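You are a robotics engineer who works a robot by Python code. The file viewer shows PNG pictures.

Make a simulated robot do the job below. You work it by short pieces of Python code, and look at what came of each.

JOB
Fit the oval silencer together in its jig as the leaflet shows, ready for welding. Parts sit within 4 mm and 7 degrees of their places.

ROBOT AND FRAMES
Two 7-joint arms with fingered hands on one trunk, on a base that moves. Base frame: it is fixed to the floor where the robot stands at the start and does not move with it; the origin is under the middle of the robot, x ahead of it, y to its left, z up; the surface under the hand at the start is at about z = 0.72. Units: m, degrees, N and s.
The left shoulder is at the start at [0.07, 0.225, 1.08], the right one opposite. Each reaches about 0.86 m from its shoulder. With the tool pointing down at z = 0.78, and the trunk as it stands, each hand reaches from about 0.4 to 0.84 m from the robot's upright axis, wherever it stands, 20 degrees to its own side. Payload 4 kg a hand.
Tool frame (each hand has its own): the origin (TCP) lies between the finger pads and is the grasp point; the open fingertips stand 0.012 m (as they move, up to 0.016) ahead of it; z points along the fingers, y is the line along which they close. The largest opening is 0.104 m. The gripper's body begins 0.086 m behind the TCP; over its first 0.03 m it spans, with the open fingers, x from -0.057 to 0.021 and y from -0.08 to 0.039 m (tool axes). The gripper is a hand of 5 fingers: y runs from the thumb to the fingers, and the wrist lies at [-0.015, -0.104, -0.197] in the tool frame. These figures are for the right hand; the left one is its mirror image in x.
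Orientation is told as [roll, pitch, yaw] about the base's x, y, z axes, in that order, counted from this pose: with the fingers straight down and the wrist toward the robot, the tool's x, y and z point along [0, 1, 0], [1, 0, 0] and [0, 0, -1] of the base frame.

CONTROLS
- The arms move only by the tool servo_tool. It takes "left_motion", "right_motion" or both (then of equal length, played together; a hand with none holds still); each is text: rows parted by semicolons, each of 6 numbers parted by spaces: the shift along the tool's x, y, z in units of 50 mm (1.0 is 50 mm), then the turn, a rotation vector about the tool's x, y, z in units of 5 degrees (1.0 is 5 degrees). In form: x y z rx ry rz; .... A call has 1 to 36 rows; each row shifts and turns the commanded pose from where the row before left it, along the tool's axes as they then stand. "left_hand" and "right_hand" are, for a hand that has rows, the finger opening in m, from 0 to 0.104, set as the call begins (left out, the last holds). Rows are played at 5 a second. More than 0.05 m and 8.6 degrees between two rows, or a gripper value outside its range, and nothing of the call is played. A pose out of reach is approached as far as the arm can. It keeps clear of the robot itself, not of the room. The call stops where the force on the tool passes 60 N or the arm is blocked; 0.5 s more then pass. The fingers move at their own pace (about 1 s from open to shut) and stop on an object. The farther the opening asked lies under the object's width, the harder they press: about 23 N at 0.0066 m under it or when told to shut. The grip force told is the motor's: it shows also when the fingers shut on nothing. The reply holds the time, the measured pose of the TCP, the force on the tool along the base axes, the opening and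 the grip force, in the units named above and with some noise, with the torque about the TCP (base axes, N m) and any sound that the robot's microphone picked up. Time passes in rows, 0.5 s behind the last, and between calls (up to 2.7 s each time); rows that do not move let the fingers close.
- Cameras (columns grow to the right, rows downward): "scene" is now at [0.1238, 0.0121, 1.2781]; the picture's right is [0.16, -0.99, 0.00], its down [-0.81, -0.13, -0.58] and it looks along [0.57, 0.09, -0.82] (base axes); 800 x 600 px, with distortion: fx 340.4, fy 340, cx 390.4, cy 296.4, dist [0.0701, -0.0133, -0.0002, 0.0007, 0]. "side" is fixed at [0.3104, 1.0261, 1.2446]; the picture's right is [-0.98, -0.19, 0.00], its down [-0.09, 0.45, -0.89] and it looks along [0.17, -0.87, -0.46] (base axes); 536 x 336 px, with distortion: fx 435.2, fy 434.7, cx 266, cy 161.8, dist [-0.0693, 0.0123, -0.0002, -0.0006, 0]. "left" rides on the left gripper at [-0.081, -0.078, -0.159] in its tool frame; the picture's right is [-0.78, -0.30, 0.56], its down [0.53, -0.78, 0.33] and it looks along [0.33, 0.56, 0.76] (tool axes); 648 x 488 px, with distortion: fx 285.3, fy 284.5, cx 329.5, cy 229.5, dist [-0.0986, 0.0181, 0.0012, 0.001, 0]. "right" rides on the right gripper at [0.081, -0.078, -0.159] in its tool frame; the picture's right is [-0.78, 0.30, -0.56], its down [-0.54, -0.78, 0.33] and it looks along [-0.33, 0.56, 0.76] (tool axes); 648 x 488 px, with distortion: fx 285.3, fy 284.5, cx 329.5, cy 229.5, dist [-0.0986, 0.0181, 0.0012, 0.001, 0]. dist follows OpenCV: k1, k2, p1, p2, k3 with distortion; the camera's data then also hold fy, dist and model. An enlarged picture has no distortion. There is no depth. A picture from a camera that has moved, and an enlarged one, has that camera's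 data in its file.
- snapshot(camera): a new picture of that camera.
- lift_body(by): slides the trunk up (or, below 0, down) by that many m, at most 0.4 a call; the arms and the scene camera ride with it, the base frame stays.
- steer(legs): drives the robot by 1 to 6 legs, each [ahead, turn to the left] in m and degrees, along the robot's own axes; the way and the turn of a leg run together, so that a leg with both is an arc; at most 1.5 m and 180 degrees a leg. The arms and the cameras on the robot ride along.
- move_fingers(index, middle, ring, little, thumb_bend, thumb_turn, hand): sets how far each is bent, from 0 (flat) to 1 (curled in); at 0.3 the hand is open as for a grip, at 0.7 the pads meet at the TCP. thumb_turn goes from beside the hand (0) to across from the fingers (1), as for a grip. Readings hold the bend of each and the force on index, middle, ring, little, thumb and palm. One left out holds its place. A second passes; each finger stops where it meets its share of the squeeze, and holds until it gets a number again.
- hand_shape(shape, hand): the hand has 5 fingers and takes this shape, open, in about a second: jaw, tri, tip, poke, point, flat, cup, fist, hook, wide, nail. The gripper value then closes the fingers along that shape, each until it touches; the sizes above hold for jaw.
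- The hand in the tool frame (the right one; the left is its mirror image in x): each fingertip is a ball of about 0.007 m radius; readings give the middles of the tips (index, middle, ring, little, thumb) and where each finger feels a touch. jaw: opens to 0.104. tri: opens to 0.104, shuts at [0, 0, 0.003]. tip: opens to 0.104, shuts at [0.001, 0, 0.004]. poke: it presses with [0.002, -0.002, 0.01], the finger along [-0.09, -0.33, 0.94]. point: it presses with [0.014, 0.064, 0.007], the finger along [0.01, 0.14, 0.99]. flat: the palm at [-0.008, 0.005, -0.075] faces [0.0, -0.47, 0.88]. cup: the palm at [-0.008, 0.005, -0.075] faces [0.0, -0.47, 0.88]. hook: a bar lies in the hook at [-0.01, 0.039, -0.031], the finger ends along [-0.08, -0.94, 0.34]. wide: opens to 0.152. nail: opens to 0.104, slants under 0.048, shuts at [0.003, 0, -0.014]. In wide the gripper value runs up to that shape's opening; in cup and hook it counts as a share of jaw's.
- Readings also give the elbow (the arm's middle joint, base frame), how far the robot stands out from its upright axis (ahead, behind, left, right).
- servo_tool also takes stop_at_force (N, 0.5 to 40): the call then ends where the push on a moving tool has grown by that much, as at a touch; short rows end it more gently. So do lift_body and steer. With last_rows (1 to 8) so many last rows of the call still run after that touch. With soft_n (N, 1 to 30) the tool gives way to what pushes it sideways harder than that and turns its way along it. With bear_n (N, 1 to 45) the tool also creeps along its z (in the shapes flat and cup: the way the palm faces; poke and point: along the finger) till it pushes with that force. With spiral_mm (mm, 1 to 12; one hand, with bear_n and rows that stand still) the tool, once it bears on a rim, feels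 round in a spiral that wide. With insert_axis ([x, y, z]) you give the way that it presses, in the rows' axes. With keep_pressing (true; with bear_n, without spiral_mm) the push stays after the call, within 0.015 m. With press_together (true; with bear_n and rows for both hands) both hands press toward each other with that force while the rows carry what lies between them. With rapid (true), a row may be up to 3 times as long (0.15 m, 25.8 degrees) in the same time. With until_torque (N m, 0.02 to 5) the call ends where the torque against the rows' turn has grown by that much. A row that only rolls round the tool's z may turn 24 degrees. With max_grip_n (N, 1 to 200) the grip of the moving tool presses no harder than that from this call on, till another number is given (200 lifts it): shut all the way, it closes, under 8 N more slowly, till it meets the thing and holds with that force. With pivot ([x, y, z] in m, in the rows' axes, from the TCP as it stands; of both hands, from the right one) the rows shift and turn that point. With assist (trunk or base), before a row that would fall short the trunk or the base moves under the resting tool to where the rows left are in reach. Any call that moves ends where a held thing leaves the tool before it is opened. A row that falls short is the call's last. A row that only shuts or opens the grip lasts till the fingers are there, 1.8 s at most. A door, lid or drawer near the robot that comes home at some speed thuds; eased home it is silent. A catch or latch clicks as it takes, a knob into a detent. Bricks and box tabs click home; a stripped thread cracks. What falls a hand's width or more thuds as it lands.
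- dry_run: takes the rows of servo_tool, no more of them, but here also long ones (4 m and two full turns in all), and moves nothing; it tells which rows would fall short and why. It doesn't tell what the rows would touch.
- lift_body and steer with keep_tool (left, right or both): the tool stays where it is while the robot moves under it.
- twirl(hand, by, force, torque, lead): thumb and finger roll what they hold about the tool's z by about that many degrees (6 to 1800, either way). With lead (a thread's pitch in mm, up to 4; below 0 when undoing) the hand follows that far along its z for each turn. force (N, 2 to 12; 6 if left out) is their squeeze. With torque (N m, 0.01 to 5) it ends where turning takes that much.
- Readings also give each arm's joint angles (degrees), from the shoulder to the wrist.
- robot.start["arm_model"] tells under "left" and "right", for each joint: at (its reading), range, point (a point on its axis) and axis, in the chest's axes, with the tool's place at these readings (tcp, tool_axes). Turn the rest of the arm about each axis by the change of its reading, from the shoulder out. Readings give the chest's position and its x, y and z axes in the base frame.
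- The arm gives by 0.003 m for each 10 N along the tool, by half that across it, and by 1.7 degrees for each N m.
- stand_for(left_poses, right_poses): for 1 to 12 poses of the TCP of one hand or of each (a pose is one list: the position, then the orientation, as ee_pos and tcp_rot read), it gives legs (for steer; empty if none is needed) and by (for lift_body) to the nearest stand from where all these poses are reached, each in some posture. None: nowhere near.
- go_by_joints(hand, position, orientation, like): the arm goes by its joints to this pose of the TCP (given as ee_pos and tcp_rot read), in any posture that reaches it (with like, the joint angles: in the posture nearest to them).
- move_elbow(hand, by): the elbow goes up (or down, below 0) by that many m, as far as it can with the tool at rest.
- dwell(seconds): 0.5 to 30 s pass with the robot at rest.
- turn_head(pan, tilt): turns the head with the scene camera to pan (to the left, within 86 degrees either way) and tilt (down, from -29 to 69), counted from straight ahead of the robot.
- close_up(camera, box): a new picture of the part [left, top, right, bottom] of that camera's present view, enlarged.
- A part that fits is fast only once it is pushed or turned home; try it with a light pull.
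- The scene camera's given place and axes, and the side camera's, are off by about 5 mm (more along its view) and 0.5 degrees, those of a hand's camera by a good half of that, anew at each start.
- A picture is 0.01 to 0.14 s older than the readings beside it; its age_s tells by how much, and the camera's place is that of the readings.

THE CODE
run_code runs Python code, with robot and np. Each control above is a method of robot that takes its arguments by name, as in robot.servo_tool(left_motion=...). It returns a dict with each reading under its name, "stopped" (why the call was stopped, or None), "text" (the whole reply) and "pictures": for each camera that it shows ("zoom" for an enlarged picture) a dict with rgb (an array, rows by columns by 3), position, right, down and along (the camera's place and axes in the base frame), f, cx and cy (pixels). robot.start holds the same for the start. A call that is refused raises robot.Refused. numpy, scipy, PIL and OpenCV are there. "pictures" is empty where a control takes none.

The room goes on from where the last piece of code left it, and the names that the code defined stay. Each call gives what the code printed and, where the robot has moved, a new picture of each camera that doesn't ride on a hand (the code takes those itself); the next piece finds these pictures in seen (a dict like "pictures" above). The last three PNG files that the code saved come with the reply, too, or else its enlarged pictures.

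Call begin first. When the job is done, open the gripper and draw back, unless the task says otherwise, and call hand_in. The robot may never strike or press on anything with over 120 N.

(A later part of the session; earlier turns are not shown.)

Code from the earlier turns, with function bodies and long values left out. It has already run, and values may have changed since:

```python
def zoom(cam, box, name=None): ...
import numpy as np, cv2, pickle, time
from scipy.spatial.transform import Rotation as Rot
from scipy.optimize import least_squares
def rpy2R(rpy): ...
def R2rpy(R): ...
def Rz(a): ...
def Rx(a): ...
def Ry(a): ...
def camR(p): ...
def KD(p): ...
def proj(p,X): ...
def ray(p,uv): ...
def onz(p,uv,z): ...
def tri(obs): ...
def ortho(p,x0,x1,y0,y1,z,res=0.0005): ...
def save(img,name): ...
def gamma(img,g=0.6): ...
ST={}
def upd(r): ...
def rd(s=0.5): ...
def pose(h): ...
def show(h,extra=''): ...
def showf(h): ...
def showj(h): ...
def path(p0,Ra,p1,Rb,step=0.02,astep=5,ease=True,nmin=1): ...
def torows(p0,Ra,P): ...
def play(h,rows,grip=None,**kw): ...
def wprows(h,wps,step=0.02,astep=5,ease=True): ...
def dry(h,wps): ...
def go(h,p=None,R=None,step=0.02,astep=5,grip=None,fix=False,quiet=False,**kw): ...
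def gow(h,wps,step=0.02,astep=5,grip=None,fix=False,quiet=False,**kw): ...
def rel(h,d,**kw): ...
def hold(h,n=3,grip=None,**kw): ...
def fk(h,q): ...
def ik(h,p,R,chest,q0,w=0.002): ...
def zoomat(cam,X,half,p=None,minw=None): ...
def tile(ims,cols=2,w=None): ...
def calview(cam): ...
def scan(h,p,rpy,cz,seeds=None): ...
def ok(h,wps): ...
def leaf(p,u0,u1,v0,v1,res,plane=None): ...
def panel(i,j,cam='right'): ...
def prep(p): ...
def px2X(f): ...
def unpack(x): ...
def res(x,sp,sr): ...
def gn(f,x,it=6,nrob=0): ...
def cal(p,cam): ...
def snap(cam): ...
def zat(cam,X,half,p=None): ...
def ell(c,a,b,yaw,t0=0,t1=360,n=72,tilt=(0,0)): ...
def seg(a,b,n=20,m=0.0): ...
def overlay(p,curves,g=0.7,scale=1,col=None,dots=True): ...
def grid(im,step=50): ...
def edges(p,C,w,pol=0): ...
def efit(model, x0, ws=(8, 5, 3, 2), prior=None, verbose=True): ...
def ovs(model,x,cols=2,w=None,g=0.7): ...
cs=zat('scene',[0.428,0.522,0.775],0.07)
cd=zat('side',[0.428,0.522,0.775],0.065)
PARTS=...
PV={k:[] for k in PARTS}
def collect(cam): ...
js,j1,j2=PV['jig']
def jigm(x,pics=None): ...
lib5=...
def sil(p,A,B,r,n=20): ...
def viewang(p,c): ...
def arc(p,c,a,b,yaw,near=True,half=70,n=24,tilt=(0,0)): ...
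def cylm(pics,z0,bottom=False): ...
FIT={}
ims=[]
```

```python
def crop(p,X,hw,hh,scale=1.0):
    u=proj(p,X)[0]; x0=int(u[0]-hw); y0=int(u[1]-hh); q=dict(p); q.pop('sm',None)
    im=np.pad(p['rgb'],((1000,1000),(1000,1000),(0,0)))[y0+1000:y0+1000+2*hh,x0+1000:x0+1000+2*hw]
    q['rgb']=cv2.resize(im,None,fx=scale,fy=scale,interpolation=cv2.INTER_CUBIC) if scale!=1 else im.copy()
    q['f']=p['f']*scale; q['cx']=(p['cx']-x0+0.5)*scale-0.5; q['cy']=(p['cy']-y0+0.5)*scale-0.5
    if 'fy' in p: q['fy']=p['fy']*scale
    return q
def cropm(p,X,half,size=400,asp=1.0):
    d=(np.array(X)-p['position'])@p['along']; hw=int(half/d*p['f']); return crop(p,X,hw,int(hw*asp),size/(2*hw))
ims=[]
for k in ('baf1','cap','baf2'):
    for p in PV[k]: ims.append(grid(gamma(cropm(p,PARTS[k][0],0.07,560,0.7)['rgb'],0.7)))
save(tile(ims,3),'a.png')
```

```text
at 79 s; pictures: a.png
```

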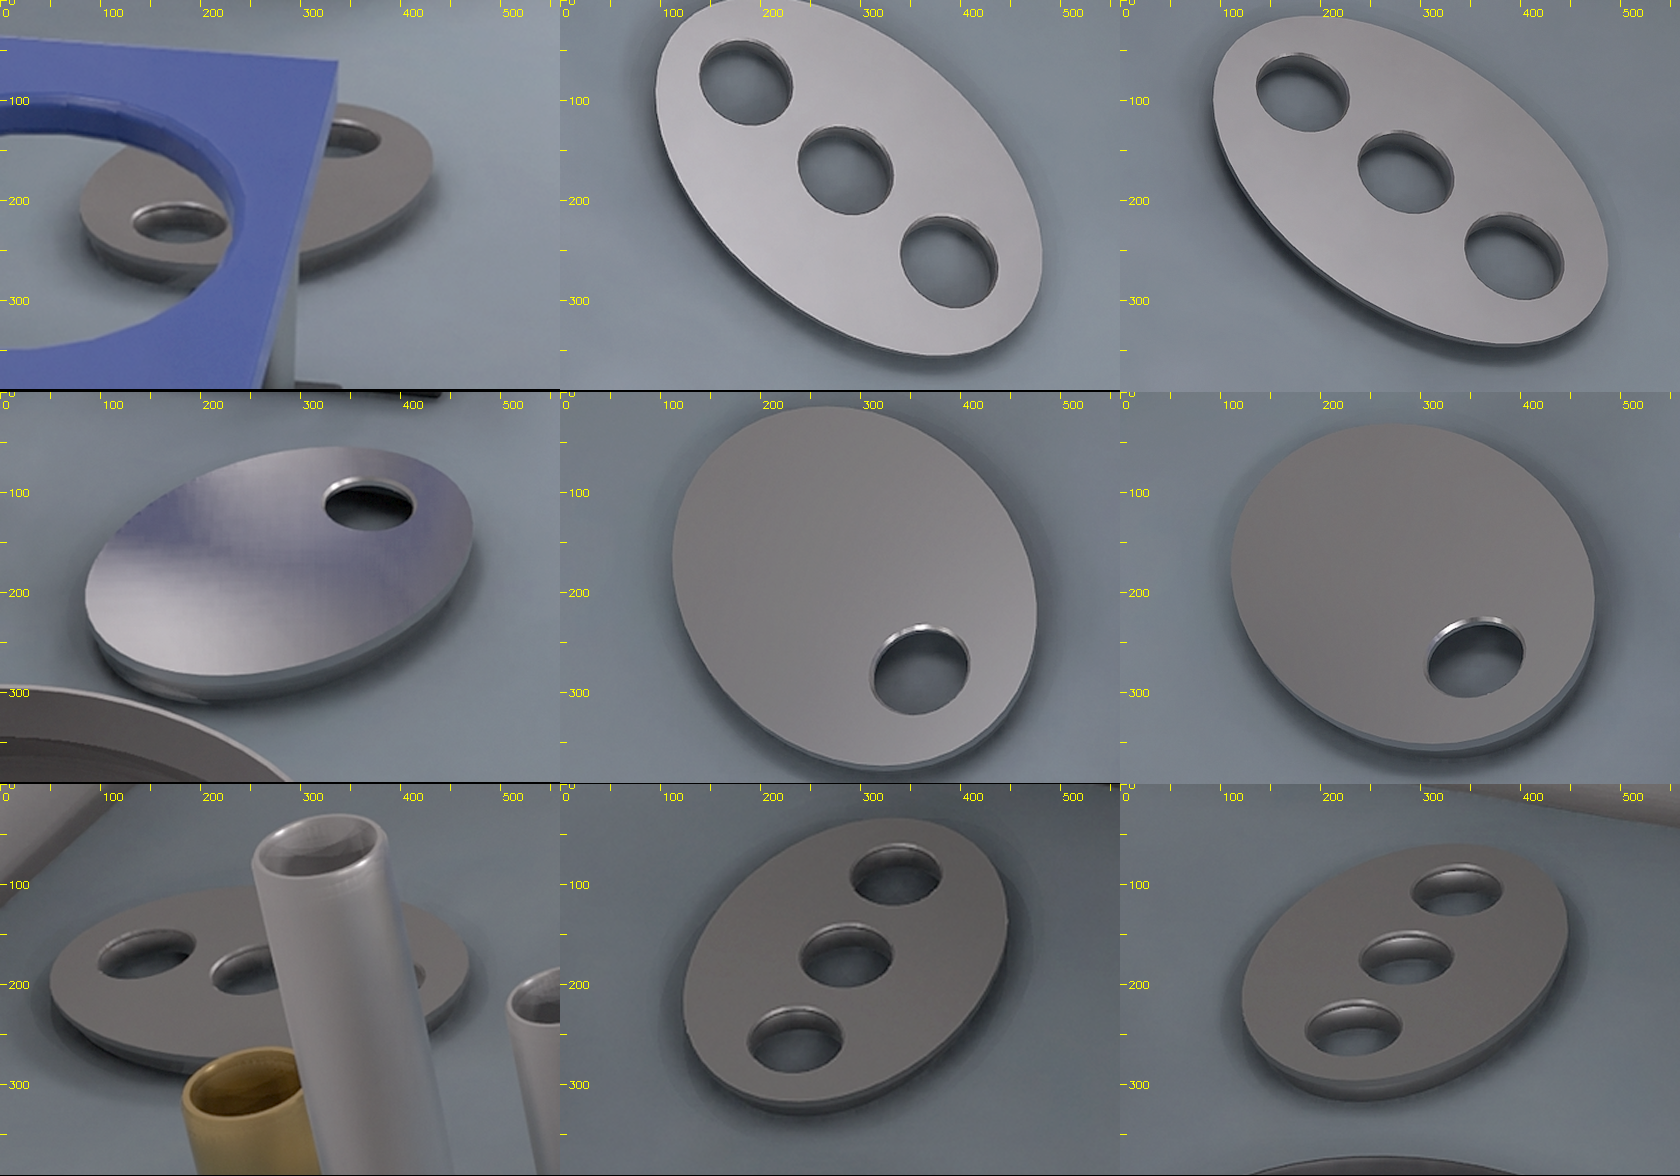

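```python
def platem(pics,holes,tilt=False):
    def m(x):
        C=x[:3]/1000; yaw=x[3]; a,b,s,r=x[4:8]/1000; M=[]; tl=x[8:10] if tilt else (0,0)
        Rt=Rot.from_rotvec(np.radians([tl[0],tl[1],0])).as_matrix()
        for p in pics:
            M.append((p,ell(C,a,b,yaw,tilt=tl)))
            for k in holes: M.append((p,ell(C+Rt@Rz(yaw)@[k*s,0,0],r,r,yaw,n=28,tilt=tl)))
        return M
    return m
ims=[]
for k,holes,hp in [('baf1',(-1,0,1),[[(186,83),(285,170),(389,262)],[(182,92),(285,172),(393,256)]]),('baf2',(-1,0,1),[[(335,91),(286,171),(235,256)],[(336,106),(286,174),(233,244)]]),('cap',(1,),[[(359,277)],[(355,265)]])]:
    cr=[cropm(p,PARTS[k][0],0.07,560,0.7) for p in PV[k]]
    H=np.array([tri([(cr[1],a),(cr[2],b)])[0] for a,b in zip(*hp)]); print(k,H)
    if k=='cap': C=onz(cr[1],(294,196),H[0,2])[0]; d=H[0]-C
    else: C=H[1]; d=H[0]-C
    x0=np.r_[C*1000,np.degrees(np.arctan2(d[1],d[0])),53,38,32,12.5]
    if k=='cap': x0[4:6]+=2
    m=platem(PV[k][1:],holes); x=efit(m,x0,ws=(10,6,3,2),verbose=False)
    m=platem(PV[k],holes); FIT[k]=efit(m,x,ws=(3,2))
    m=platem(cr,holes)
    ims+=[overlay(p,[q[1] for q in m(FIT[k]) if q[0] is p]) for p in cr]
save(tile(ims,3,420),'a.png')
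ims=[]
for k,h,X in (('band',0.09,[0.67,0.285,0.73]),('shell',0.11,[0.43,-0.272,0.81])):
    for p in PV[k]: ims.append(grid(gamma(cropm(p,X,h,560,0.8)['rgb'],0.6)))
save(tile(ims,3),'b.png')
```

```text
baf1 [[ 0.439  -0.044   0.729 ]
 [ 0.4237 -0.0718  0.7279]
 [ 0.4076 -0.0995  0.7278]]
fit [424.   -71.8  727.93  59.98  53.35  37.38  32.01  11.92] | si 8/72 1.16, si 5/28 0.24, si 2/28 0.56, si 10/28 0.10, sc 60/72 0.11, sc 18/28 0.14, sc 18/28 0.17, sc 23/28 0.16, sc 68/72 0.08, sc 21/28 0.10, sc 22/28 0.10, sc 23/28 0.11
baf2 [[0.8423 0.3451 0.7282]
 [0.8121 0.3471 0.7269]
 [0.7788 0.3478 0.7279]]
fit [810.85 346.51 727.63  -2.3   52.96  37.49  32.01  11.29] | si 11/72 0.60, si 1/28 0.70, si 6/28 0.43, si 9/28 0.55, sc 50/72 0.47, sc 23/28 0.09, sc 26/28 0.05, sc 25/28 0.09, sc 40/72 0.33, sc 23/28 0.31, sc 24/28 0.31, sc 21/28 0.15
cap [[0.4035 0.2904 0.7289]]
fit [ 420.75  315.89  730.82 -124.84   55.98   39.98   32.74   11.46] | si 10/72 0.60, si 12/28 0.46, sc 67/72 0.08, sc 21/28 0.13, sc 59/72 0.11, sc 19/28 0.23
at 79 s; pictures: a.png, b.png
```

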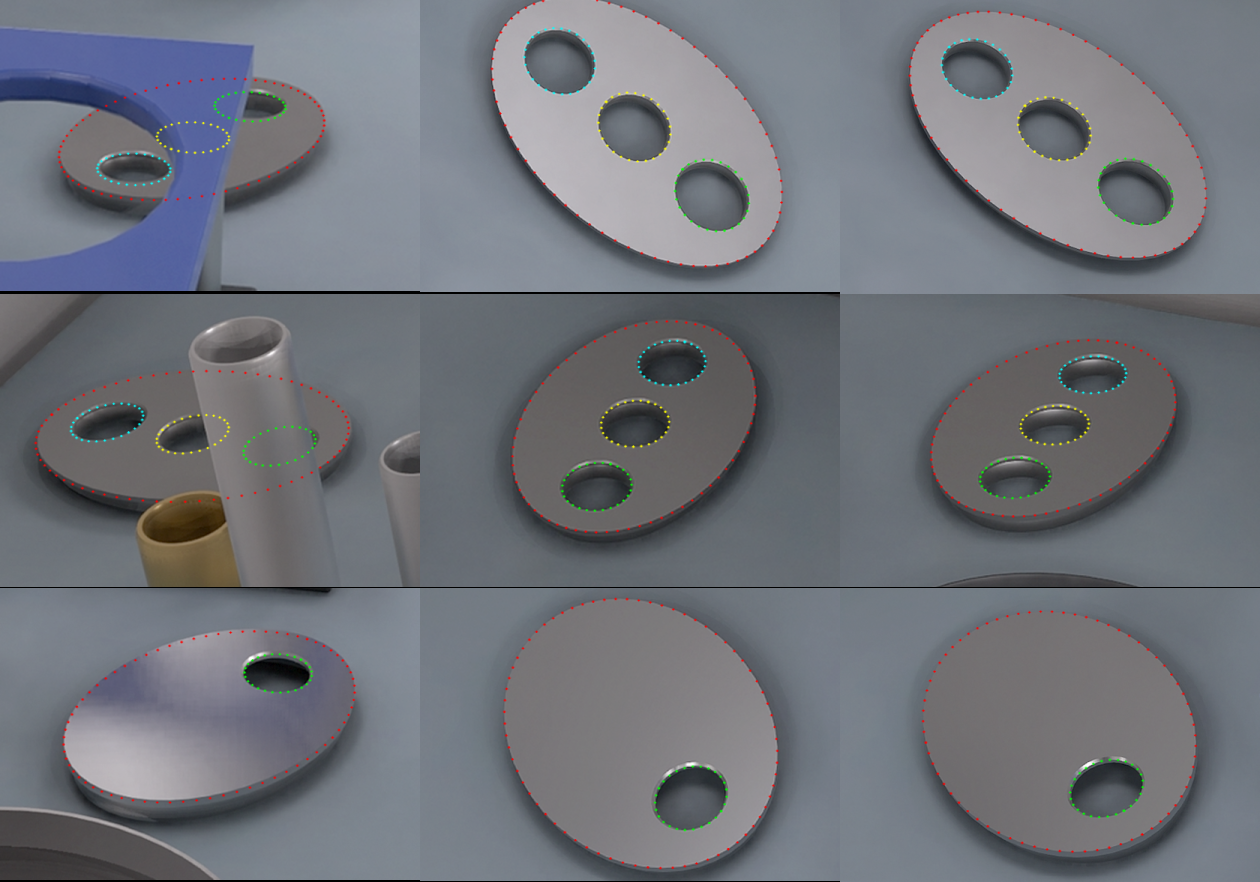

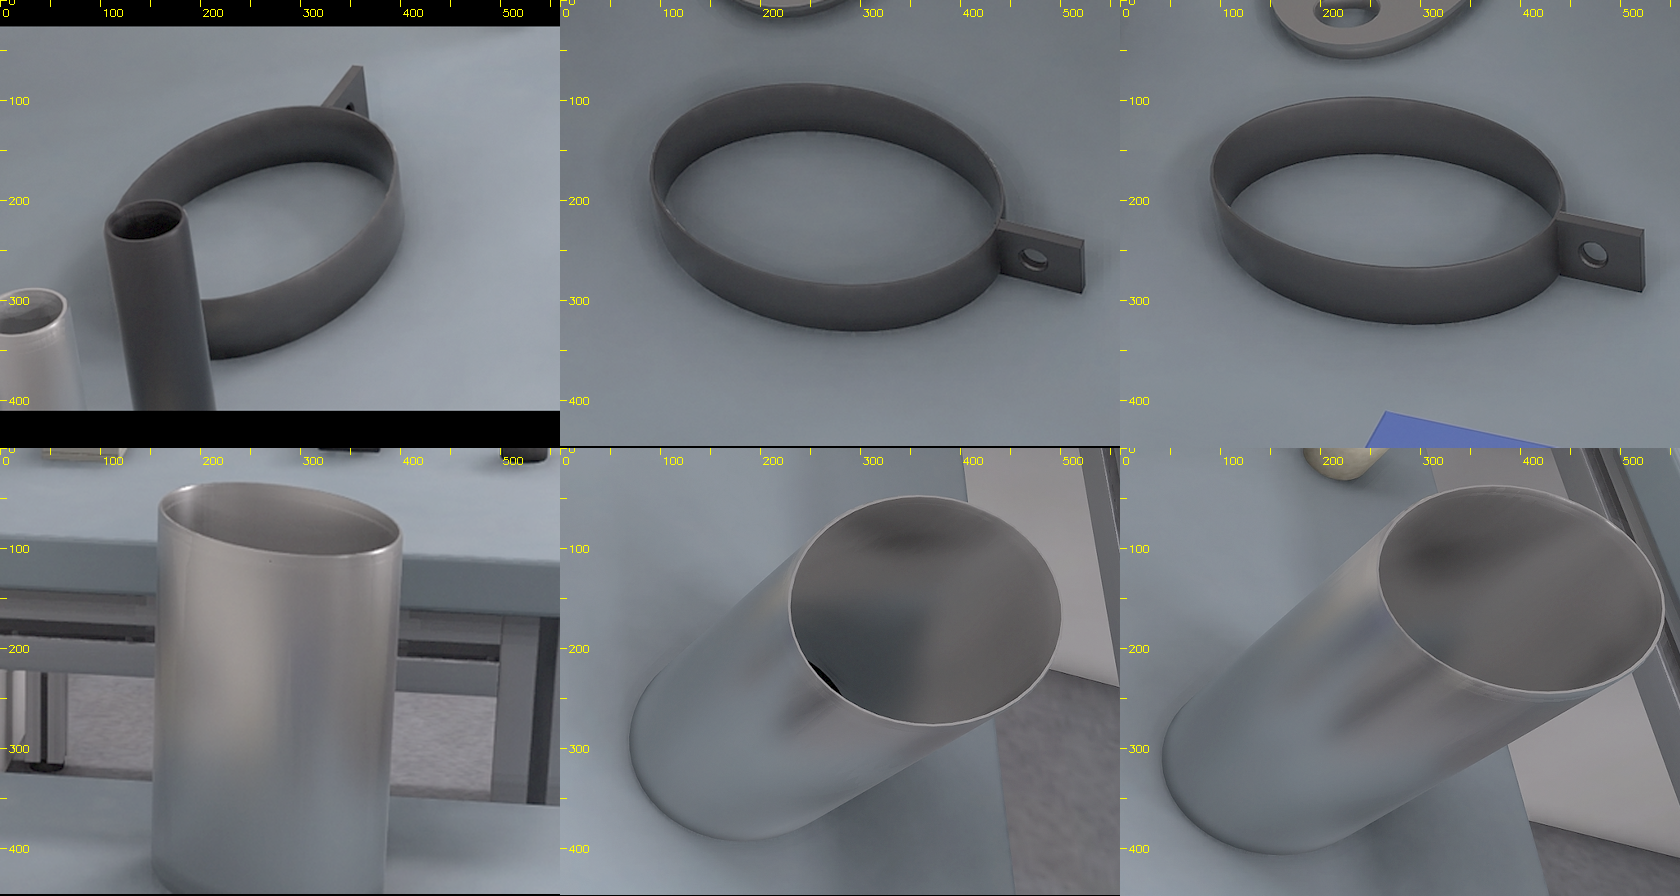

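```python
def fitpts(obs,x0):
    # ellipse through hand-picked points: x = cx,cy,z,yaw,a,b
    def f(x):
        r=[]
        for p,uv in obs:
            P=(onz(p,uv,x[2]/1000)*1000-[x[0],x[1],x[2]])@Rz(x[3]); r.append((np.hypot(P[:,0]/x[4],P[:,1]/x[5])-1)*45)
        return np.concatenate(r)
    s=least_squares(f,x0); print(np.round(s.x,1),np.round(np.abs(s.fun).max(),2)); return s.x
cr=[cropm(p,[0.43,-0.272,0.81],0.11,560,0.8) for p in PV['shell']]
x=fitpts([(cr[0],[(158,56),(235,35),(402,85),(335,107),(220,92),(320,45)]),(cr[1],[(229,158),(358,47),(502,165),(372,278)]),(cr[2],[(258,120),(372,37),(545,160),(428,246)])],[430,-272,872,-40,56,40])
def esil(p,c,a,b,yaw,z0,z1,n=20,tilt=(0,0)):
    Rt=Rot.from_rotvec(np.radians([tilt[0],tilt[1],0])).as_matrix()@Rz(yaw)
    d=Rt.T@(p['position']-np.array(c)); u=np.array([d[0]/a,d[1]/b]); t0=np.arctan2(u[1],u[0]); dt=np.arccos(1/np.linalg.norm(u))
    return [seg(c+Rt@[a*np.cos(t),b*np.sin(t),z0],c+Rt@[a*np.cos(t),b*np.sin(t),z1],n) for t in (t0+dt,t0-dt)]
def shellm(pics):
    def m(x):
        C=x[:3]/1000; a,b=x[4:6]/1000; M=[]
        for p in pics:
            M.append((p,arc(p,C,a-0.0003,b-0.0003,x[3],False,70)))
            for s in esil(p,C,a,b,x[3],-0.14,-0.005): M.append((p,s))
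            M.append((p,arc(p,C,x[6]/1000+a,x[6]/1000+b,x[3],True,70)))
        return M
    return m
FIT['shell']=efit(shellm(PV['shell']),np.r_[x,-1.2],ws=(4,3,2))
ims=[overlay(p,[q[1] for q in shellm(cr)(FIT['shell']) if q[0] is p]) for p in cr]
cb=[cropm(p,[0.67,0.285,0.73],0.09,560,0.8) for p in PV['band']]
x=fitpts([(cb[0],[(305,106),(200,132),(397,165),(140,175),(365,120)]),(cb[1],[(89,172),(245,82),(445,205),(290,287),(150,103),(380,118)]),(cb[2],[(90,172),(240,97),(445,195),(290,270)])],[672,297,740,85,58,42])
print('tab end top',tri([(cb[0],(358,66)),(cb[1],(524,235)),(cb[2],(524,227))]),'bottom',tri([(cb[1],(522,293)),(cb[2],(523,293))]),'root',tri([(cb[1],(442,223)),(cb[2],(440,215))]),'hole',tri([(cb[1],(473,259)),(cb[2],(473,253))]))
def bandm(pics,tilt=False):
    def m(x):
        C=x[:3]/1000; a,b,t,h=x[4:8]/1000; M=[]; tl=x[8:10] if tilt else (0,0)
        Cb=C+Rot.from_rotvec(np.radians([tl[0],tl[1],0])).as_matrix()@[0,0,-h]
        for p in pics:
            M+=[(p,arc(p,C,a,b,x[3],False,70,tilt=tl)),(p,arc(p,C,a-t,b-t,x[3],True,50,tilt=tl)),(p,arc(p,Cb,a,b,x[3],True,70,tilt=tl)),(p,arc(p,Cb,a-t,b-t,x[3],False,50,tilt=tl))]
        return M
    return m
FIT['band']=efit(bandm(PV['band']),np.r_[x,1.5,20],ws=(6,4,3,2))
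ims+=[overlay(p,[q[1] for q in bandm(cb)(FIT['band']) if q[0] is p]) for p in cb]
save(tile(ims,3,420),'a.png')
x=fitpts([(cs,[(186,300),(415,124),(473,170),(250,347),(300,160),(400,282)]),(cd,[(141,70),(240,20),(400,105),(305,160)])],[428,522,815,-20,53,38])
FIT['cone0']=x
cc=[cropm(p,[0.428,0.522,0.775],0.08,560,0.9) for p in PV['cone']]
save(tile([grid(overlay(p,[ell(x[:3]/1000,x[4]/1000,x[5]/1000,x[3])],0.6)) for p in cc],3),'b.png')
```

```text
[ 433.1 -273.3  870.7  -42.8   55.8   38.2] 1.14
fit [ 432.52 -272.48  871.21  -44.51   55.06   38.78   -0.43] | si 17/24 0.35, si 15/20 0.43, si 3/20 0.47, si 19/24 0.34, sc 23/24 0.09, sc 1/20 0.97, sc 0/20 -1.00, sc 9/24 0.89, sc 12/24 0.59, sc 0/20 -1.00, sc 0/20 2.36, sc 18/24 0.16
[675.4 290.5 741.8  89.8  58.   42.3] 0.88
tab end top (array([0.6747, 0.2046, 0.7433]), [array([-4. , -3.5]), array([-0.5,  4.8]), array([-1.1,  0.8])]) bottom (array([0.6743, 0.2053, 0.7179]), [array([ 0.6, -0. ]), array([-0.6,  0. ])]) root (array([0.6756, 0.2321, 0.7413]), [array([-0.7,  0. ]), array([ 0.7, -0. ])]) hole (array([0.6718, 0.2206, 0.7321]), [array([ 0.3, -0. ]), array([-0.3,  0. ])])
fit [675.28 290.58 742.44  88.82  57.82  41.84   0.67  22.  ] | si 17/24 0.07, si 14/24 0.17, si 15/24 0.15, si 17/24 0.22, sc 18/24 0.34, sc 20/24 0.21, sc 21/24 0.18, sc 16/24 0.25, sc 24/24 0.17, sc 20/24 0.14, sc 21/24 0.34, sc 19/24 0.22
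[426.8 525.5 818.  -17.   52.9  37.3] 0.21
at 79 s; pictures: a.png, b.png
```

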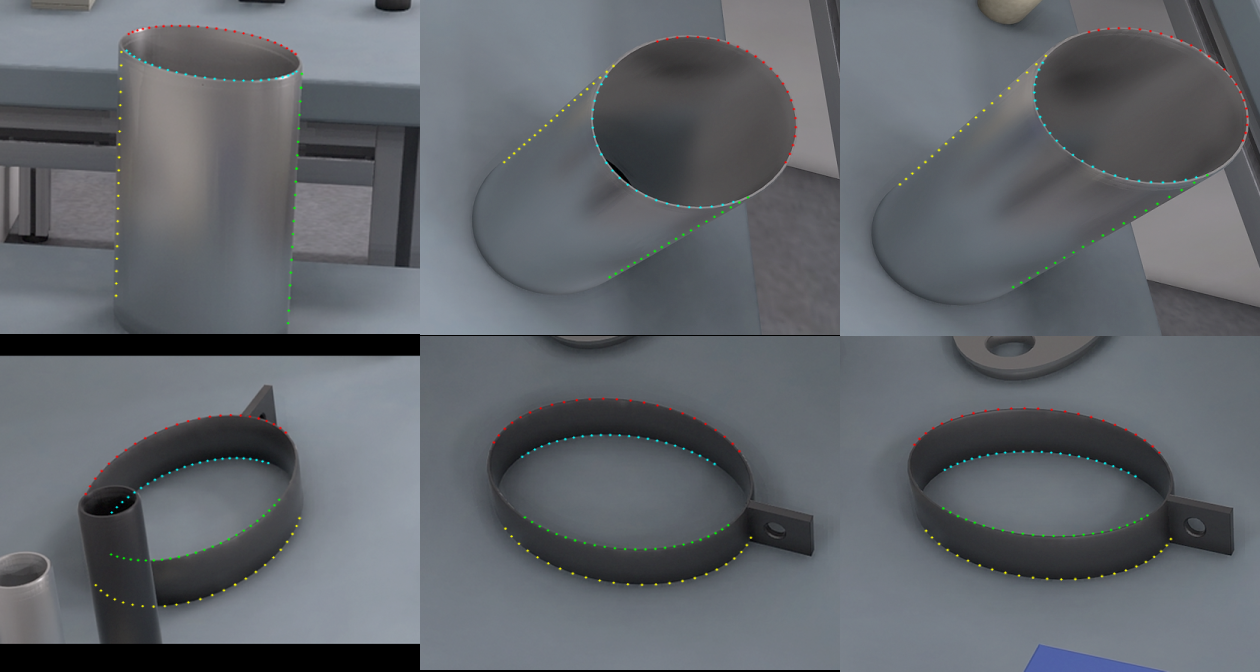

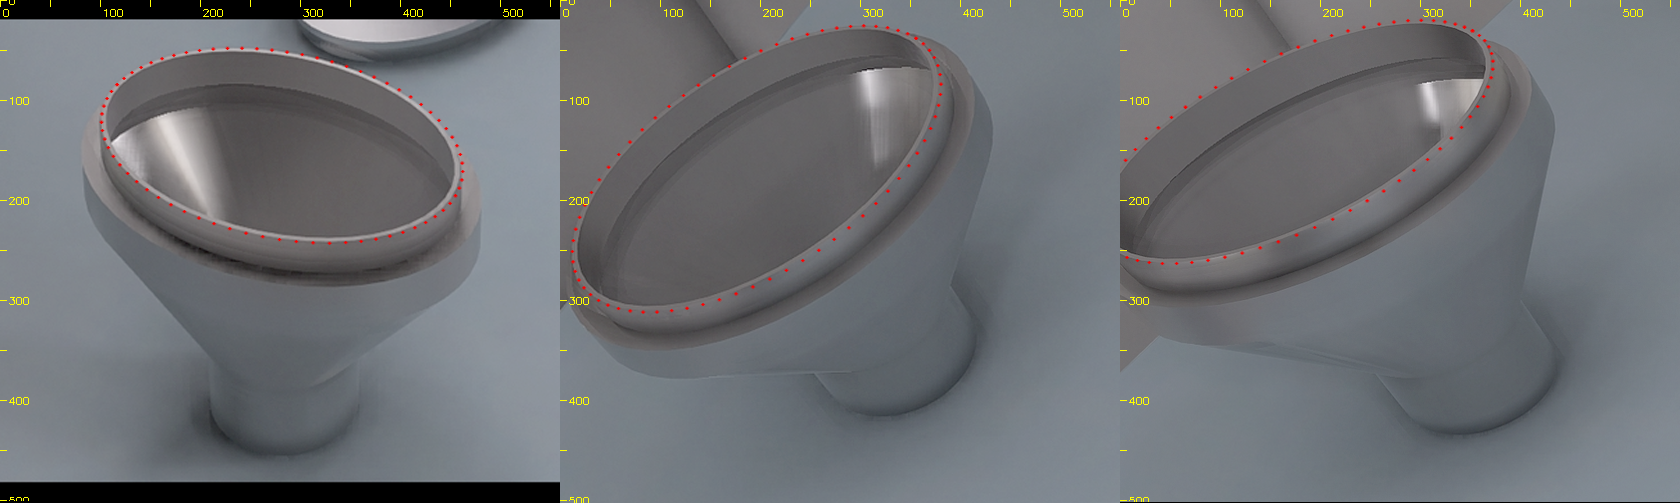

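```python
def conem(pics,tilt=False):
    def m(x):
        C=x[:3]/1000; yaw=x[3]; a,b,t,hl,fw,hf,rn,H=x[4:12]/1000; M=[]; tl=x[12:14] if tilt else (0,0)
        u=Rot.from_rotvec(np.radians([tl[0],tl[1],0])).as_matrix()[:,2]
        for p in pics:
            M+=[(p,arc(p,C,a,b,yaw,False,70,tilt=tl)),(p,arc(p,C,a-t,b-t,yaw,True,80,tilt=tl)),(p,arc(p,C,a-t,b-t,yaw,False,70,tilt=tl)),(p,arc(p,C-u*hl,a+fw,b+fw,yaw,True,100,tilt=tl))]
            M+=[(p,s) for s in esil(p,C,a+fw,b+fw,yaw,-hl-hf+0.001,-hl-0.001,8,tl)]
            M+=[(p,s) for s in sil(p,C-u*(H-0.002),C-u*(H-0.016),rn,10)]+[(p,arc(p,C-u*H,rn,rn,0,True,70,tilt=tl))]
        return M
    return m
FIT['cone']=efit(conem(PV['cone']),np.r_[426.8,525.5,818,-17,52.9,37,1.3,11,6,12,22,98],ws=(6,4,3,2))
save(tile([overlay(p,[q[1] for q in conem(cc)(FIT['cone']) if q[0] is p],0.6) for p in cc],3),'a.png')
def jh(x):
    C=np.array([451.4,127.3,810.2])/1000; M=[]
    for p in PV['jig'][1:]:
        M+=[(p,arc(p,C,x[0]/1000,x[1]/1000,90,False,100)),(p,arc(p,C-[0,0,x[4]/1000],x[2]/1000,x[3]/1000,90,False,70))]
        M+=[(p,arc(p,np.r_[C[:2],x[5]/1000],x[6]/1000,x[6]/1000,0,False,70)),(p,arc(p,np.r_[C[:2],x[5]/1000],x[7]/1000,x[7]/1000,0,False,70))]
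    return M
xh=efit(jh,[61.5,45.5,60,44,10,742,24,29],ws=(6,4,2),prior=[5,5,5,5,0.5,5,5,5])
save(ovs(jh,xh,2,700),'b.png')
```

```text
fit [     426.82      525.79      818.19      -16.89       51.46       35.47        0.06        9.86        7.42 -2023510.76       21.96       96.79] | si 21/24 0.41, si 13/24 0.52, si 21/24 0.39, si 13/24 0.52, si 0/8 -1.00, si 1/8 0.61, si 1/10 0.97, si 3/10 0.14, si 10/24 0.21, sc 21/24 0.32, sc 23/24 0.43, sc 24/24 0.44, sc 17/24 0.22, sc 1/8 0.14, sc 1/8 0.07, sc 9/10 0.17, sc 7/10 0.18, sc 20/24 0.20, sc 17/24 0.50, sc 22/24 0.32, sc 17/24 0.27, sc 10/24 0.59, sc 1/8 0.28, sc 1/8 0.60, sc 8/10 0.10, sc 9/10 0.32, sc 3/24 1.35
fit [ 61.79  45.75  59.72  43.91   8.43 741.82  24.25  28.78] | sc 19/24 0.28, sc 20/24 0.27, sc 22/24 0.20, sc 22/24 0.18, sc 18/24 0.42, sc 19/24 0.14, sc 22/24 0.06, sc 18/24 0.18
at 79 s; pictures: a.png, b.png
```

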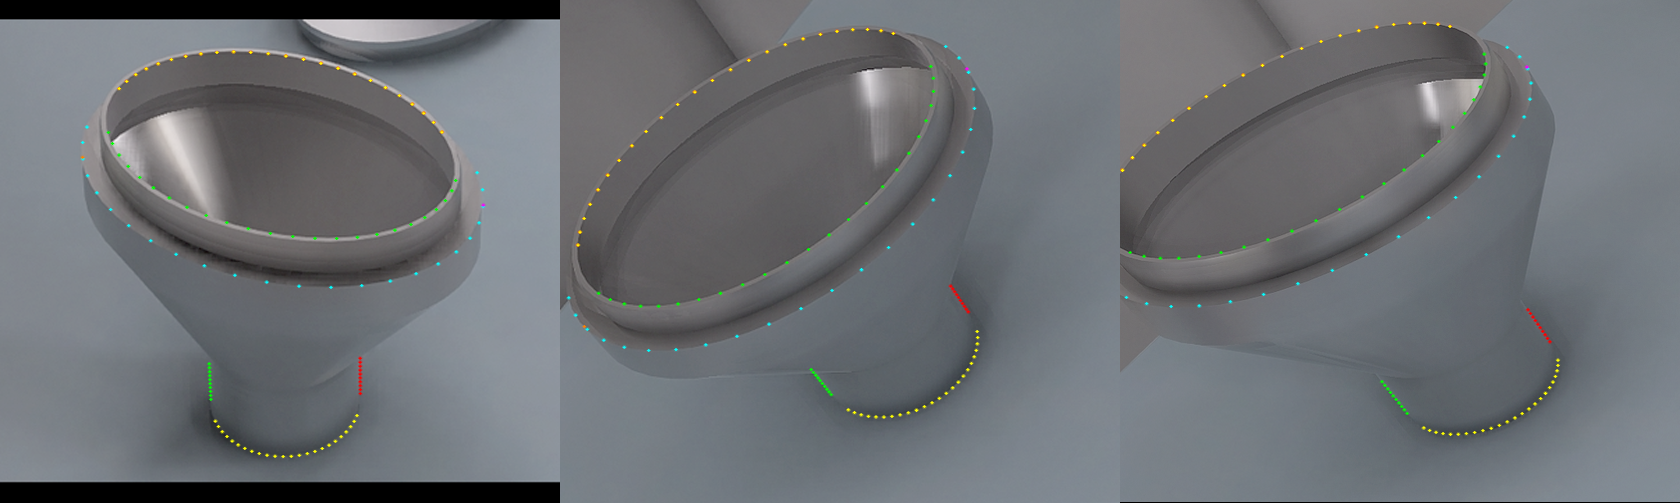

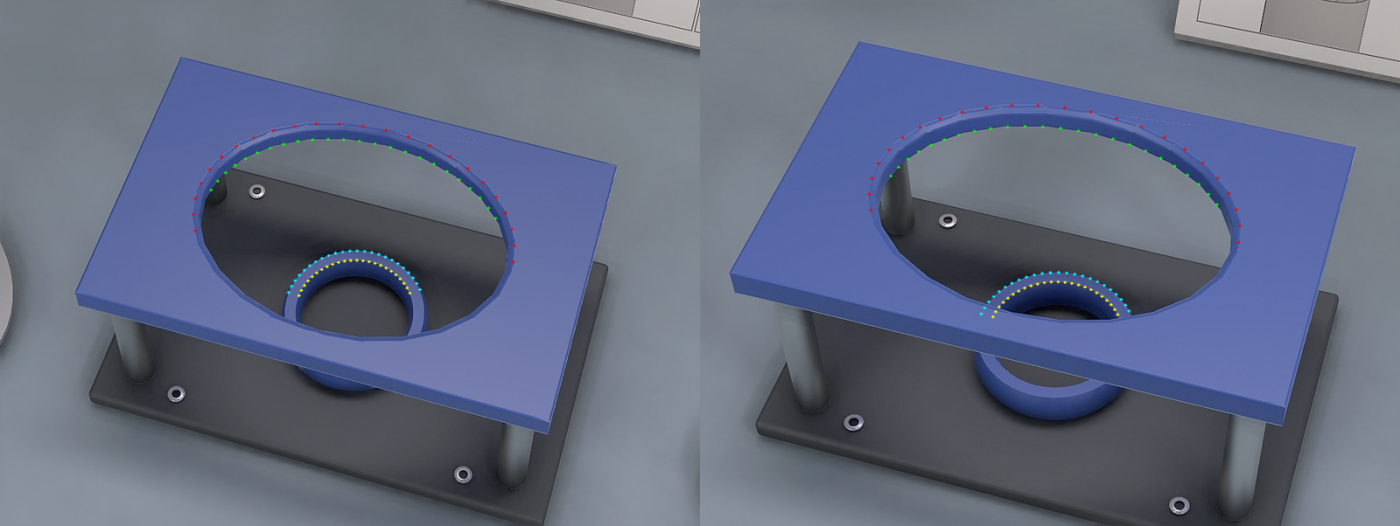

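```python
lib6 = r'''
CMD={}; 
def reset(h,n=1):
    CMD[h]=[np.array(ST[h+'_ee_pos'],float), rpy2R(ST[h+'_tcp_rot']), n]
def meas(h): return np.array(ST[h+'_ee_pos'],float), rpy2R(ST[h+'_tcp_rot'])
def pose(h): return CMD[h][0].copy(), CMD[h][1].copy()
def integ(p,R,rows):
    for r in rows:
        v=np.array(r.split(),float); p=p+R@v[:3]*0.05; R=R@Rot.from_rotvec(np.radians(v[3:]*5)).as_matrix()
    return p,R
LOG=[]
def blend(h):
    p,R,n=CMD[h]; q,Q=meas(h); e=q-p; w=Rot.from_matrix(Q@R.T).as_rotvec()
    LOG.append((h,e*1000,np.degrees(w)))
    if np.linalg.norm(e)>0.0045 or np.degrees(np.linalg.norm(w))>1.2: print('  [resync %s: %s mm %s deg]'%(h,np.round(e*1000,1),np.round(np.degrees(w),2))); reset(h); return
    n=min(n+1,12); CMD[h]=[p+e/n,Rot.from_rotvec(w/n).as_matrix()@R,n]
def play(h,rows,grip=None,learn=True,**kw):
    for i in range(0,len(rows),36):
        a={h+'_motion':'; '.join(rows[i:i+36])}
        if grip is not None and i==0: a[h+'_hand']=grip
        r=upd(robot.servo_tool(**a,**kw))
        snd=[l for l in r['text'].split('\n') if not any(l.startswith(k) for k in ('left_','right_','clock','trunk','robot x','stands','chest','head'))]
        if snd: print('  >>',snd)
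        if r['stopped'] or any(k in kw for k in('bear_n','soft_n')):
            reset(h)
            if r['stopped']: print('STOPPED',r['stopped']); break
        else:
            p,R=integ(CMD[h][0],CMD[h][1],rows[i:i+36]); moved=np.linalg.norm(p-CMD[h][0])>0.003
            CMD[h][0],CMD[h][1]=p,R
            if learn and moved: blend(h)
    return r
def gow(h,wps,step=0.02,astep=5,grip=None,quiet=False,**kw):
    rows,(p,R)=wprows(h,wps,step,astep)
    r=play(h,rows,grip,**kw)
    q,Q=meas(h); e=(q-p)*1000; a=np.degrees(Rot.from_matrix(Q.T@R).magnitude())
    if not quiet or np.linalg.norm(e)>4: show(h,'e %s %.1fdeg'%(np.round(e,1),a))
    return r
def go(h,p=None,R=None,step=0.02,astep=5,grip=None,quiet=False,**kw): return gow(h,[(p,R)],step,astep,grip,quiet,**kw)
def show(h,extra=''):
    print(h[0],np.round(np.array(ST[h+'_ee_pos'])*1000,1).tolist(),ST[h+'_tcp_rot'],'F',ST[h+'_ft_force'],'T',ST[h+'_wrist_torque'],'w',ST[h+'_grip_width'],'g',ST[h+'_grip_force'],extra)
def shape(h,s): return upd(robot.hand_shape(shape=s,hand=h))
def lift(by,keep=None):
    r=upd(robot.lift_body(by=by,**({'keep_tool':keep} if keep else {})))
    if r['stopped']: print('STOPPED',r['stopped'])
    for h in('left','right'): reset(h)
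    return r
def tipsW(h):
    p,R=pose(h); return p+np.array(ST[h+'_fingertips'])@R.T
'''
open('lib6.py','w').write(lib6); exec(lib6)
rd(); reset('left'); reset('right')
go('left',[0.47,0.42,0.97],[0,0,0]); showj('left')
ims=[]
for s in ('jaw','tri','tip','nail'):
    shape('left',s)
    for w in (0.095,0.075,0.03,0.0):
        hold('left',6,grip=w); print(s,w,ST['left_grip_width'],ST['left_bend'],np.round(np.array(ST['left_fingertips'])*1000,1).tolist())
        if (s,w) in [('jaw',0.075),('tri',0.075),('tri',0.03),('tip',0.03),('nail',0.075),('nail',0.03)]:
            z=zat('side',[0.45,0.42,1.02],0.08); ims.append(gamma(z['rgb'],0.7))
save(tile(ims,3),'a.png')
```

```text
>> ["left joints allow a turn about the tool's z of: [100.0, -50.0]"]
l [469.7, 421.7, 969.4] [0.0, 0.2, 0.1] F [-1.0, 0.2, 0.0] T [-0.05, 0.01, -0.05] w 0.1035 g 0.0 e [-0.3  1.7 -0.6] 0.2deg
left q [84.4, 83.0, -51.6, 109.8, 84.4, -88.0, 25.3] elbow [0.1258, 0.5509, 1.0042] chest [0.0006, -0.0004, 0.9978]
  >> ["left joints allow a turn about the tool's z of: [100.0, -50.0]"]
jaw 0.095 0.0937 [0.34, 0.33, 0.33, 0.34, 0.34, 0.98] [[-6.7, 54.0, 4.2], [11.9, 54.7, 3.4], [26.6, 54.9, 0.3], [42.5, 54.9, -16.9], [0.4, -56.1, 3.5]]
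  >> ["left joints allow a turn about the tool's z of: [100.0, -50.0]"]
jaw 0.075 0.0765 [0.41, 0.41, 0.41, 0.41, 0.4, 0.99] [[-5.9, 43.5, 3.8], [10.5, 44.6, 4.2], [26.8, 46.3, -0.8], [42.4, 47.6, -13.6], [0.2, -45.2, 3.4]]
  >> ["left joints allow a turn about the tool's z of: [100.0, -50.0]"]
jaw 0.03 0.0317 [0.58, 0.59, 0.58, 0.58, 0.58, 1.0] [[-5.9, 21.8, 4.2], [11.6, 22.2, 4.0], [27.0, 23.0, 0.5], [41.7, 25.2, -11.3], [-0.6, -22.7, 3.7]]
  >> ["left joints allow a turn about the tool's z of: [100.0, -50.0]"]
jaw 0.0 0.0 [0.7, 0.71, 0.71, 0.71, 0.72, 1.0] [[-6.1, 4.3, 3.7], [10.9, 1.4, 3.6], [27.4, 4.0, -0.1], [43.3, 5.3, -13.5], [0.7, -0.8, 0.2]]
  >> ["left joints allow a turn about the tool's z of: [100.0, -50.0]"]
tri 0.095 0.0963 [0.33, 0.33, 0.95, 0.96, 0.33, 0.98] [[-8.5, 53.6, 5.2], [9.1, 54.8, 4.0], [24.5, -6.8, -54.7], [36.7, -9.7, -61.7], [-0.6, -55.8, 3.3]]
  >> ["left joints allow a turn about the tool's z of: [100.0, -50.0]"]
tri 0.075 0.0722 [0.42, 0.41, 0.95, 0.96, 0.42, 0.99] [[-8.4, 43.2, 2.9], [9.4, 45.2, 4.3], [24.5, -6.8, -54.7], [37.1, -9.3, -61.5], [0.2, -45.2, 3.1]]
  >> ["left joints allow a turn about the tool's z of: [100.0, -50.0]"]
tri 0.03 0.0317 [0.58, 0.59, 0.95, 0.96, 0.57, 1.0] [[-8.2, 22.3, 4.0], [9.0, 21.6, 3.8], [24.5, -6.8, -54.7], [37.1, -9.3, -61.5], [-0.1, -22.8, 2.2]]
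  >> ["left joints allow a turn about the tool's z of: [100.0, -50.0]"]
tri 0.0 0.0 [0.71, 0.72, 1.0, 1.0, 0.74, 1.0] [[-8.1, 2.9, 3.5], [9.7, -0.7, 2.7], [24.6, -7.1, -62.7], [36.1, -7.2, -68.1], [-0.1, -1.9, 1.0]]
  >> ["left joints allow a turn about the tool's z of: [100.0, -50.0]"]
tip 0.095 0.0935 [0.35, 0.93, 0.95, 0.96, 0.35, 0.98] [[0.0, 49.6, 5.1], [9.2, -4.1, -47.2], [24.8, -7.0, -55.5], [36.1, -8.2, -61.4], [0.1, -56.5, 2.1]]
  >> ["left joints allow a turn about the tool's z of: [100.0, -50.0]"]
tip 0.075 0.0736 [0.41, 0.93, 0.95, 0.96, 0.42, 1.0] [[0.1, 45.2, 4.0], [9.2, -4.1, -47.2], [24.8, -7.0, -55.5], [36.1, -8.2, -61.4], [-0.2, -46.1, 2.8]]
  >> ["left joints allow a turn about the tool's z of: [100.0, -50.0]"]
tip 0.03 0.0299 [0.58, 0.93, 0.95, 0.96, 0.58, 1.0] [[1.1, 22.2, 4.1], [9.2, -4.1, -47.2], [25.0, -6.7, -56.3], [36.6, -8.2, -61.1], [-0.3, -22.7, 2.9]]
  >> ["left joints allow a turn about the tool's z of: [100.0, -50.0]"]
tip 0.0 0.0001 [0.7, 0.99, 1.0, 1.0, 0.71, 1.0] [[-2.0, 2.1, 4.1], [9.5, -4.0, -56.3], [25.4, -7.5, -62.3], [35.6, -7.8, -67.5], [2.0, -5.3, 2.0]]
  >> ["left joints allow a turn about the tool's z of: [100.0, -50.0]"]
nail 0.095 0.096 [0.33, 0.93, 0.95, 0.96, 0.32, 0.97] [[0.1, 53.6, 4.6], [8.5, -4.6, -46.6], [24.3, -6.8, -55.3], [36.3, -8.4, -60.6], [-1.4, -54.4, 3.2]]
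  >> ["left joints allow a turn about the tool's z of: [100.0, -50.0]"]
nail 0.075 0.0729 [0.41, 0.93, 0.95, 0.96, 0.42, 1.0] [[0.2, 43.9, 3.8], [8.5, -4.6, -46.6], [25.1, -6.8, -54.5], [36.1, -8.1, -62.1], [-0.3, -45.1, 3.0]]
  >> ["left joints allow a turn about the tool's z of: [100.0, -50.0]"]
nail 0.03 0.0298 [0.7, 0.93, 0.95, 0.96, 0.5, 1.0] [[-2.4, 21.6, -14.2], [8.5, -4.6, -46.6], [24.8, -7.1, -55.7], [36.1, -8.1, -62.1], [-1.6, -22.8, -15.5]]
  >> ["left joints allow a turn about the tool's z of: [100.0, -50.0]"]
nail 0.0 0.0 [0.77, 0.99, 1.0, 1.0, 0.51, 1.0] [[-3.8, 2.2, -14.4], [9.7, -3.9, -57.1], [24.9, -6.7, -63.9], [37.4, -6.5, -69.6], [-1.1, -6.7, -16.3]]
at 119 s; pictures: scene, side, a.png
```

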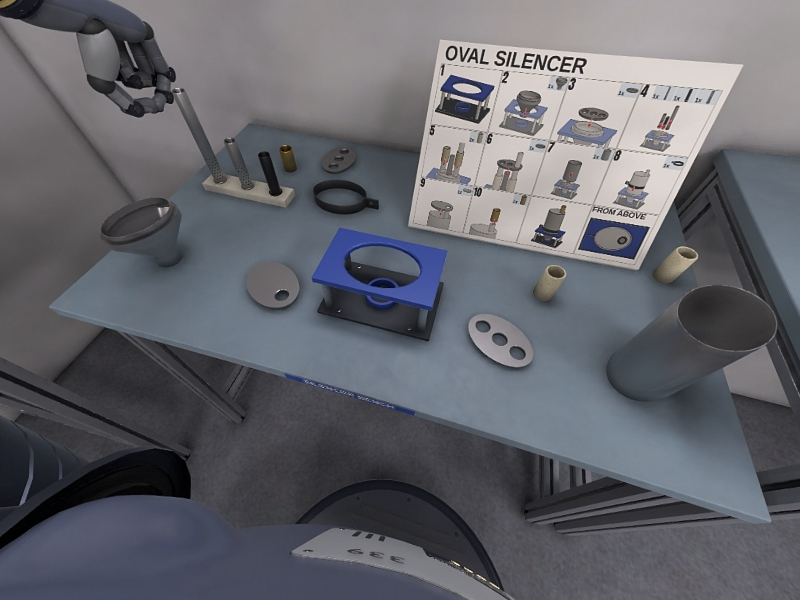

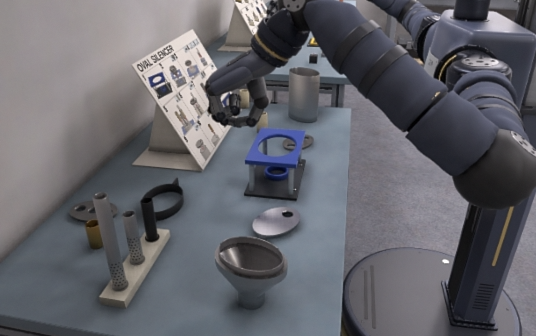

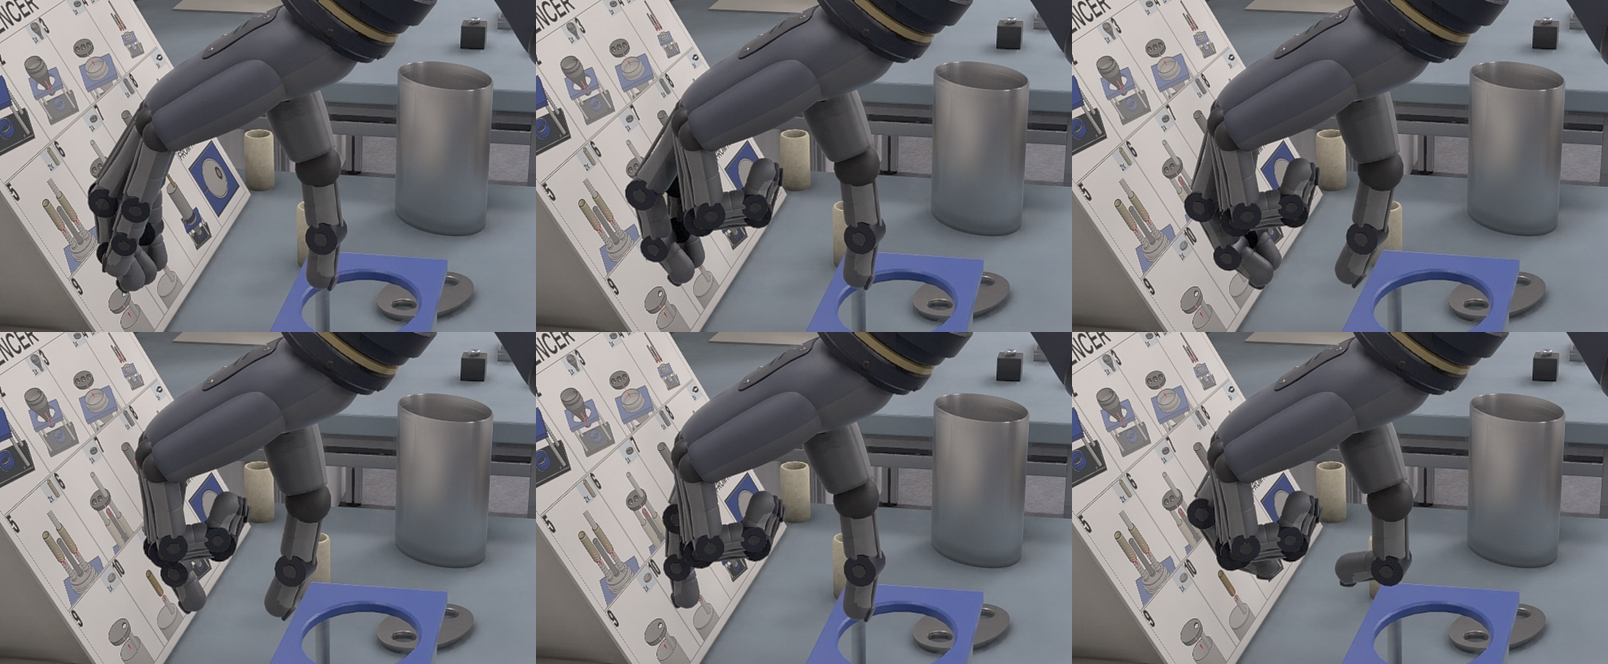

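```python
lib6=lib6.replace("'chest','head')","'chest','head','left joints allow','right joints allow')")
open('lib6.py','w').write(lib6)
_c=CMD; exec(lib6); CMD=_c
shape('left','tri'); hold('left',3,grip=0.104)
lift(0.2); rd()
go('right',[0.45,-0.38,1.1],[0,0,10])
C=FIT['cone']; cp=np.array([C[0],C[1],0])/1000; yaw=C[3]+90
wps=[([0.45,0.5,1.0],[0,0,40]),(cp+[0,0,0.90],[0,0,yaw])]
if ok('left',wps+[(cp+[0,0,0.808],None)]):
    gow('left',wps); showj('left')
    for z in (0.87,0.85,0.835): go('left',cp+[0,0,z],[0,0,yaw],step=0.01)
    print(tipsW('left'))
def look(X,h=0.08,cams=('scene','side'),size=600,curves=None,name='a.png',g=0.7,cols=None):
    ps=[zat(c,X,h) for c in cams]
    cs_=[cropm(p,X,h*1.25,size,0.8) for p in ps]
    if name: save(tile([grid(overlay(p,curves or [],g)) for p in cs_],cols or len(cams)),name)
    return ps
ps=look(cp+[0,0,0.82],0.08,('scene','side','left'),curves=[tipsW('left')])
```

```text
r [452.0, -381.1, 1100.4] [-0.1, -0.4, 10.2] F [0.9, -0.3, 0.5] T [0.0, 0.03, -0.02] w 0.1037 g 0.0 e [ 2.  -1.1  0.4] 0.5deg
l [428.3, 524.5, 900.1] [-0.1, 0.0, 73.1] F [0.2, 0.2, 0.4] T [0.02, 0.01, 0.03] w 0.1031 g 0.0 e [ 1.5 -1.3  0.1] 0.1deg
left q [58.8, 85.9, -75.6, 113.2, 44.9, -85.0, 107.6] elbow [0.1061, 0.5528, 1.1773] chest [-0.0001, -0.0, 1.196]
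l [427.3, 524.7, 868.9] [-0.1, 0.0, 73.0] F [-0.4, -0.6, 0.0] T [0.03, -0.01, -0.02] w 0.1031 g 0.1 e [ 0.5 -1.1 -1.1] 0.1deg
l [425.5, 525.9, 850.0] [-0.1, 0.0, 73.1] F [0.5, -0.1, 0.4] T [0.01, 0.0, 0.0] w 0.1031 g 0.2 e [-1.3  0.1  0. ] 0.1deg
l [428.1, 525.9, 835.5] [-0.1, 0.0, 73.0] F [-0.4, -0.4, 0.2] T [0.02, 0.01, -0.01] w 0.1031 g 0.1 e [1.3 0.1 0.5] 0.1deg
[[0.4514 0.5778 0.8321]
 [0.4356 0.5852 0.8316]
 [0.4022 0.527  0.8898]
 [0.3899 0.5285 0.8975]
 [0.4092 0.4692 0.8323]]
at 135 s; pictures: scene, side, a.png
```

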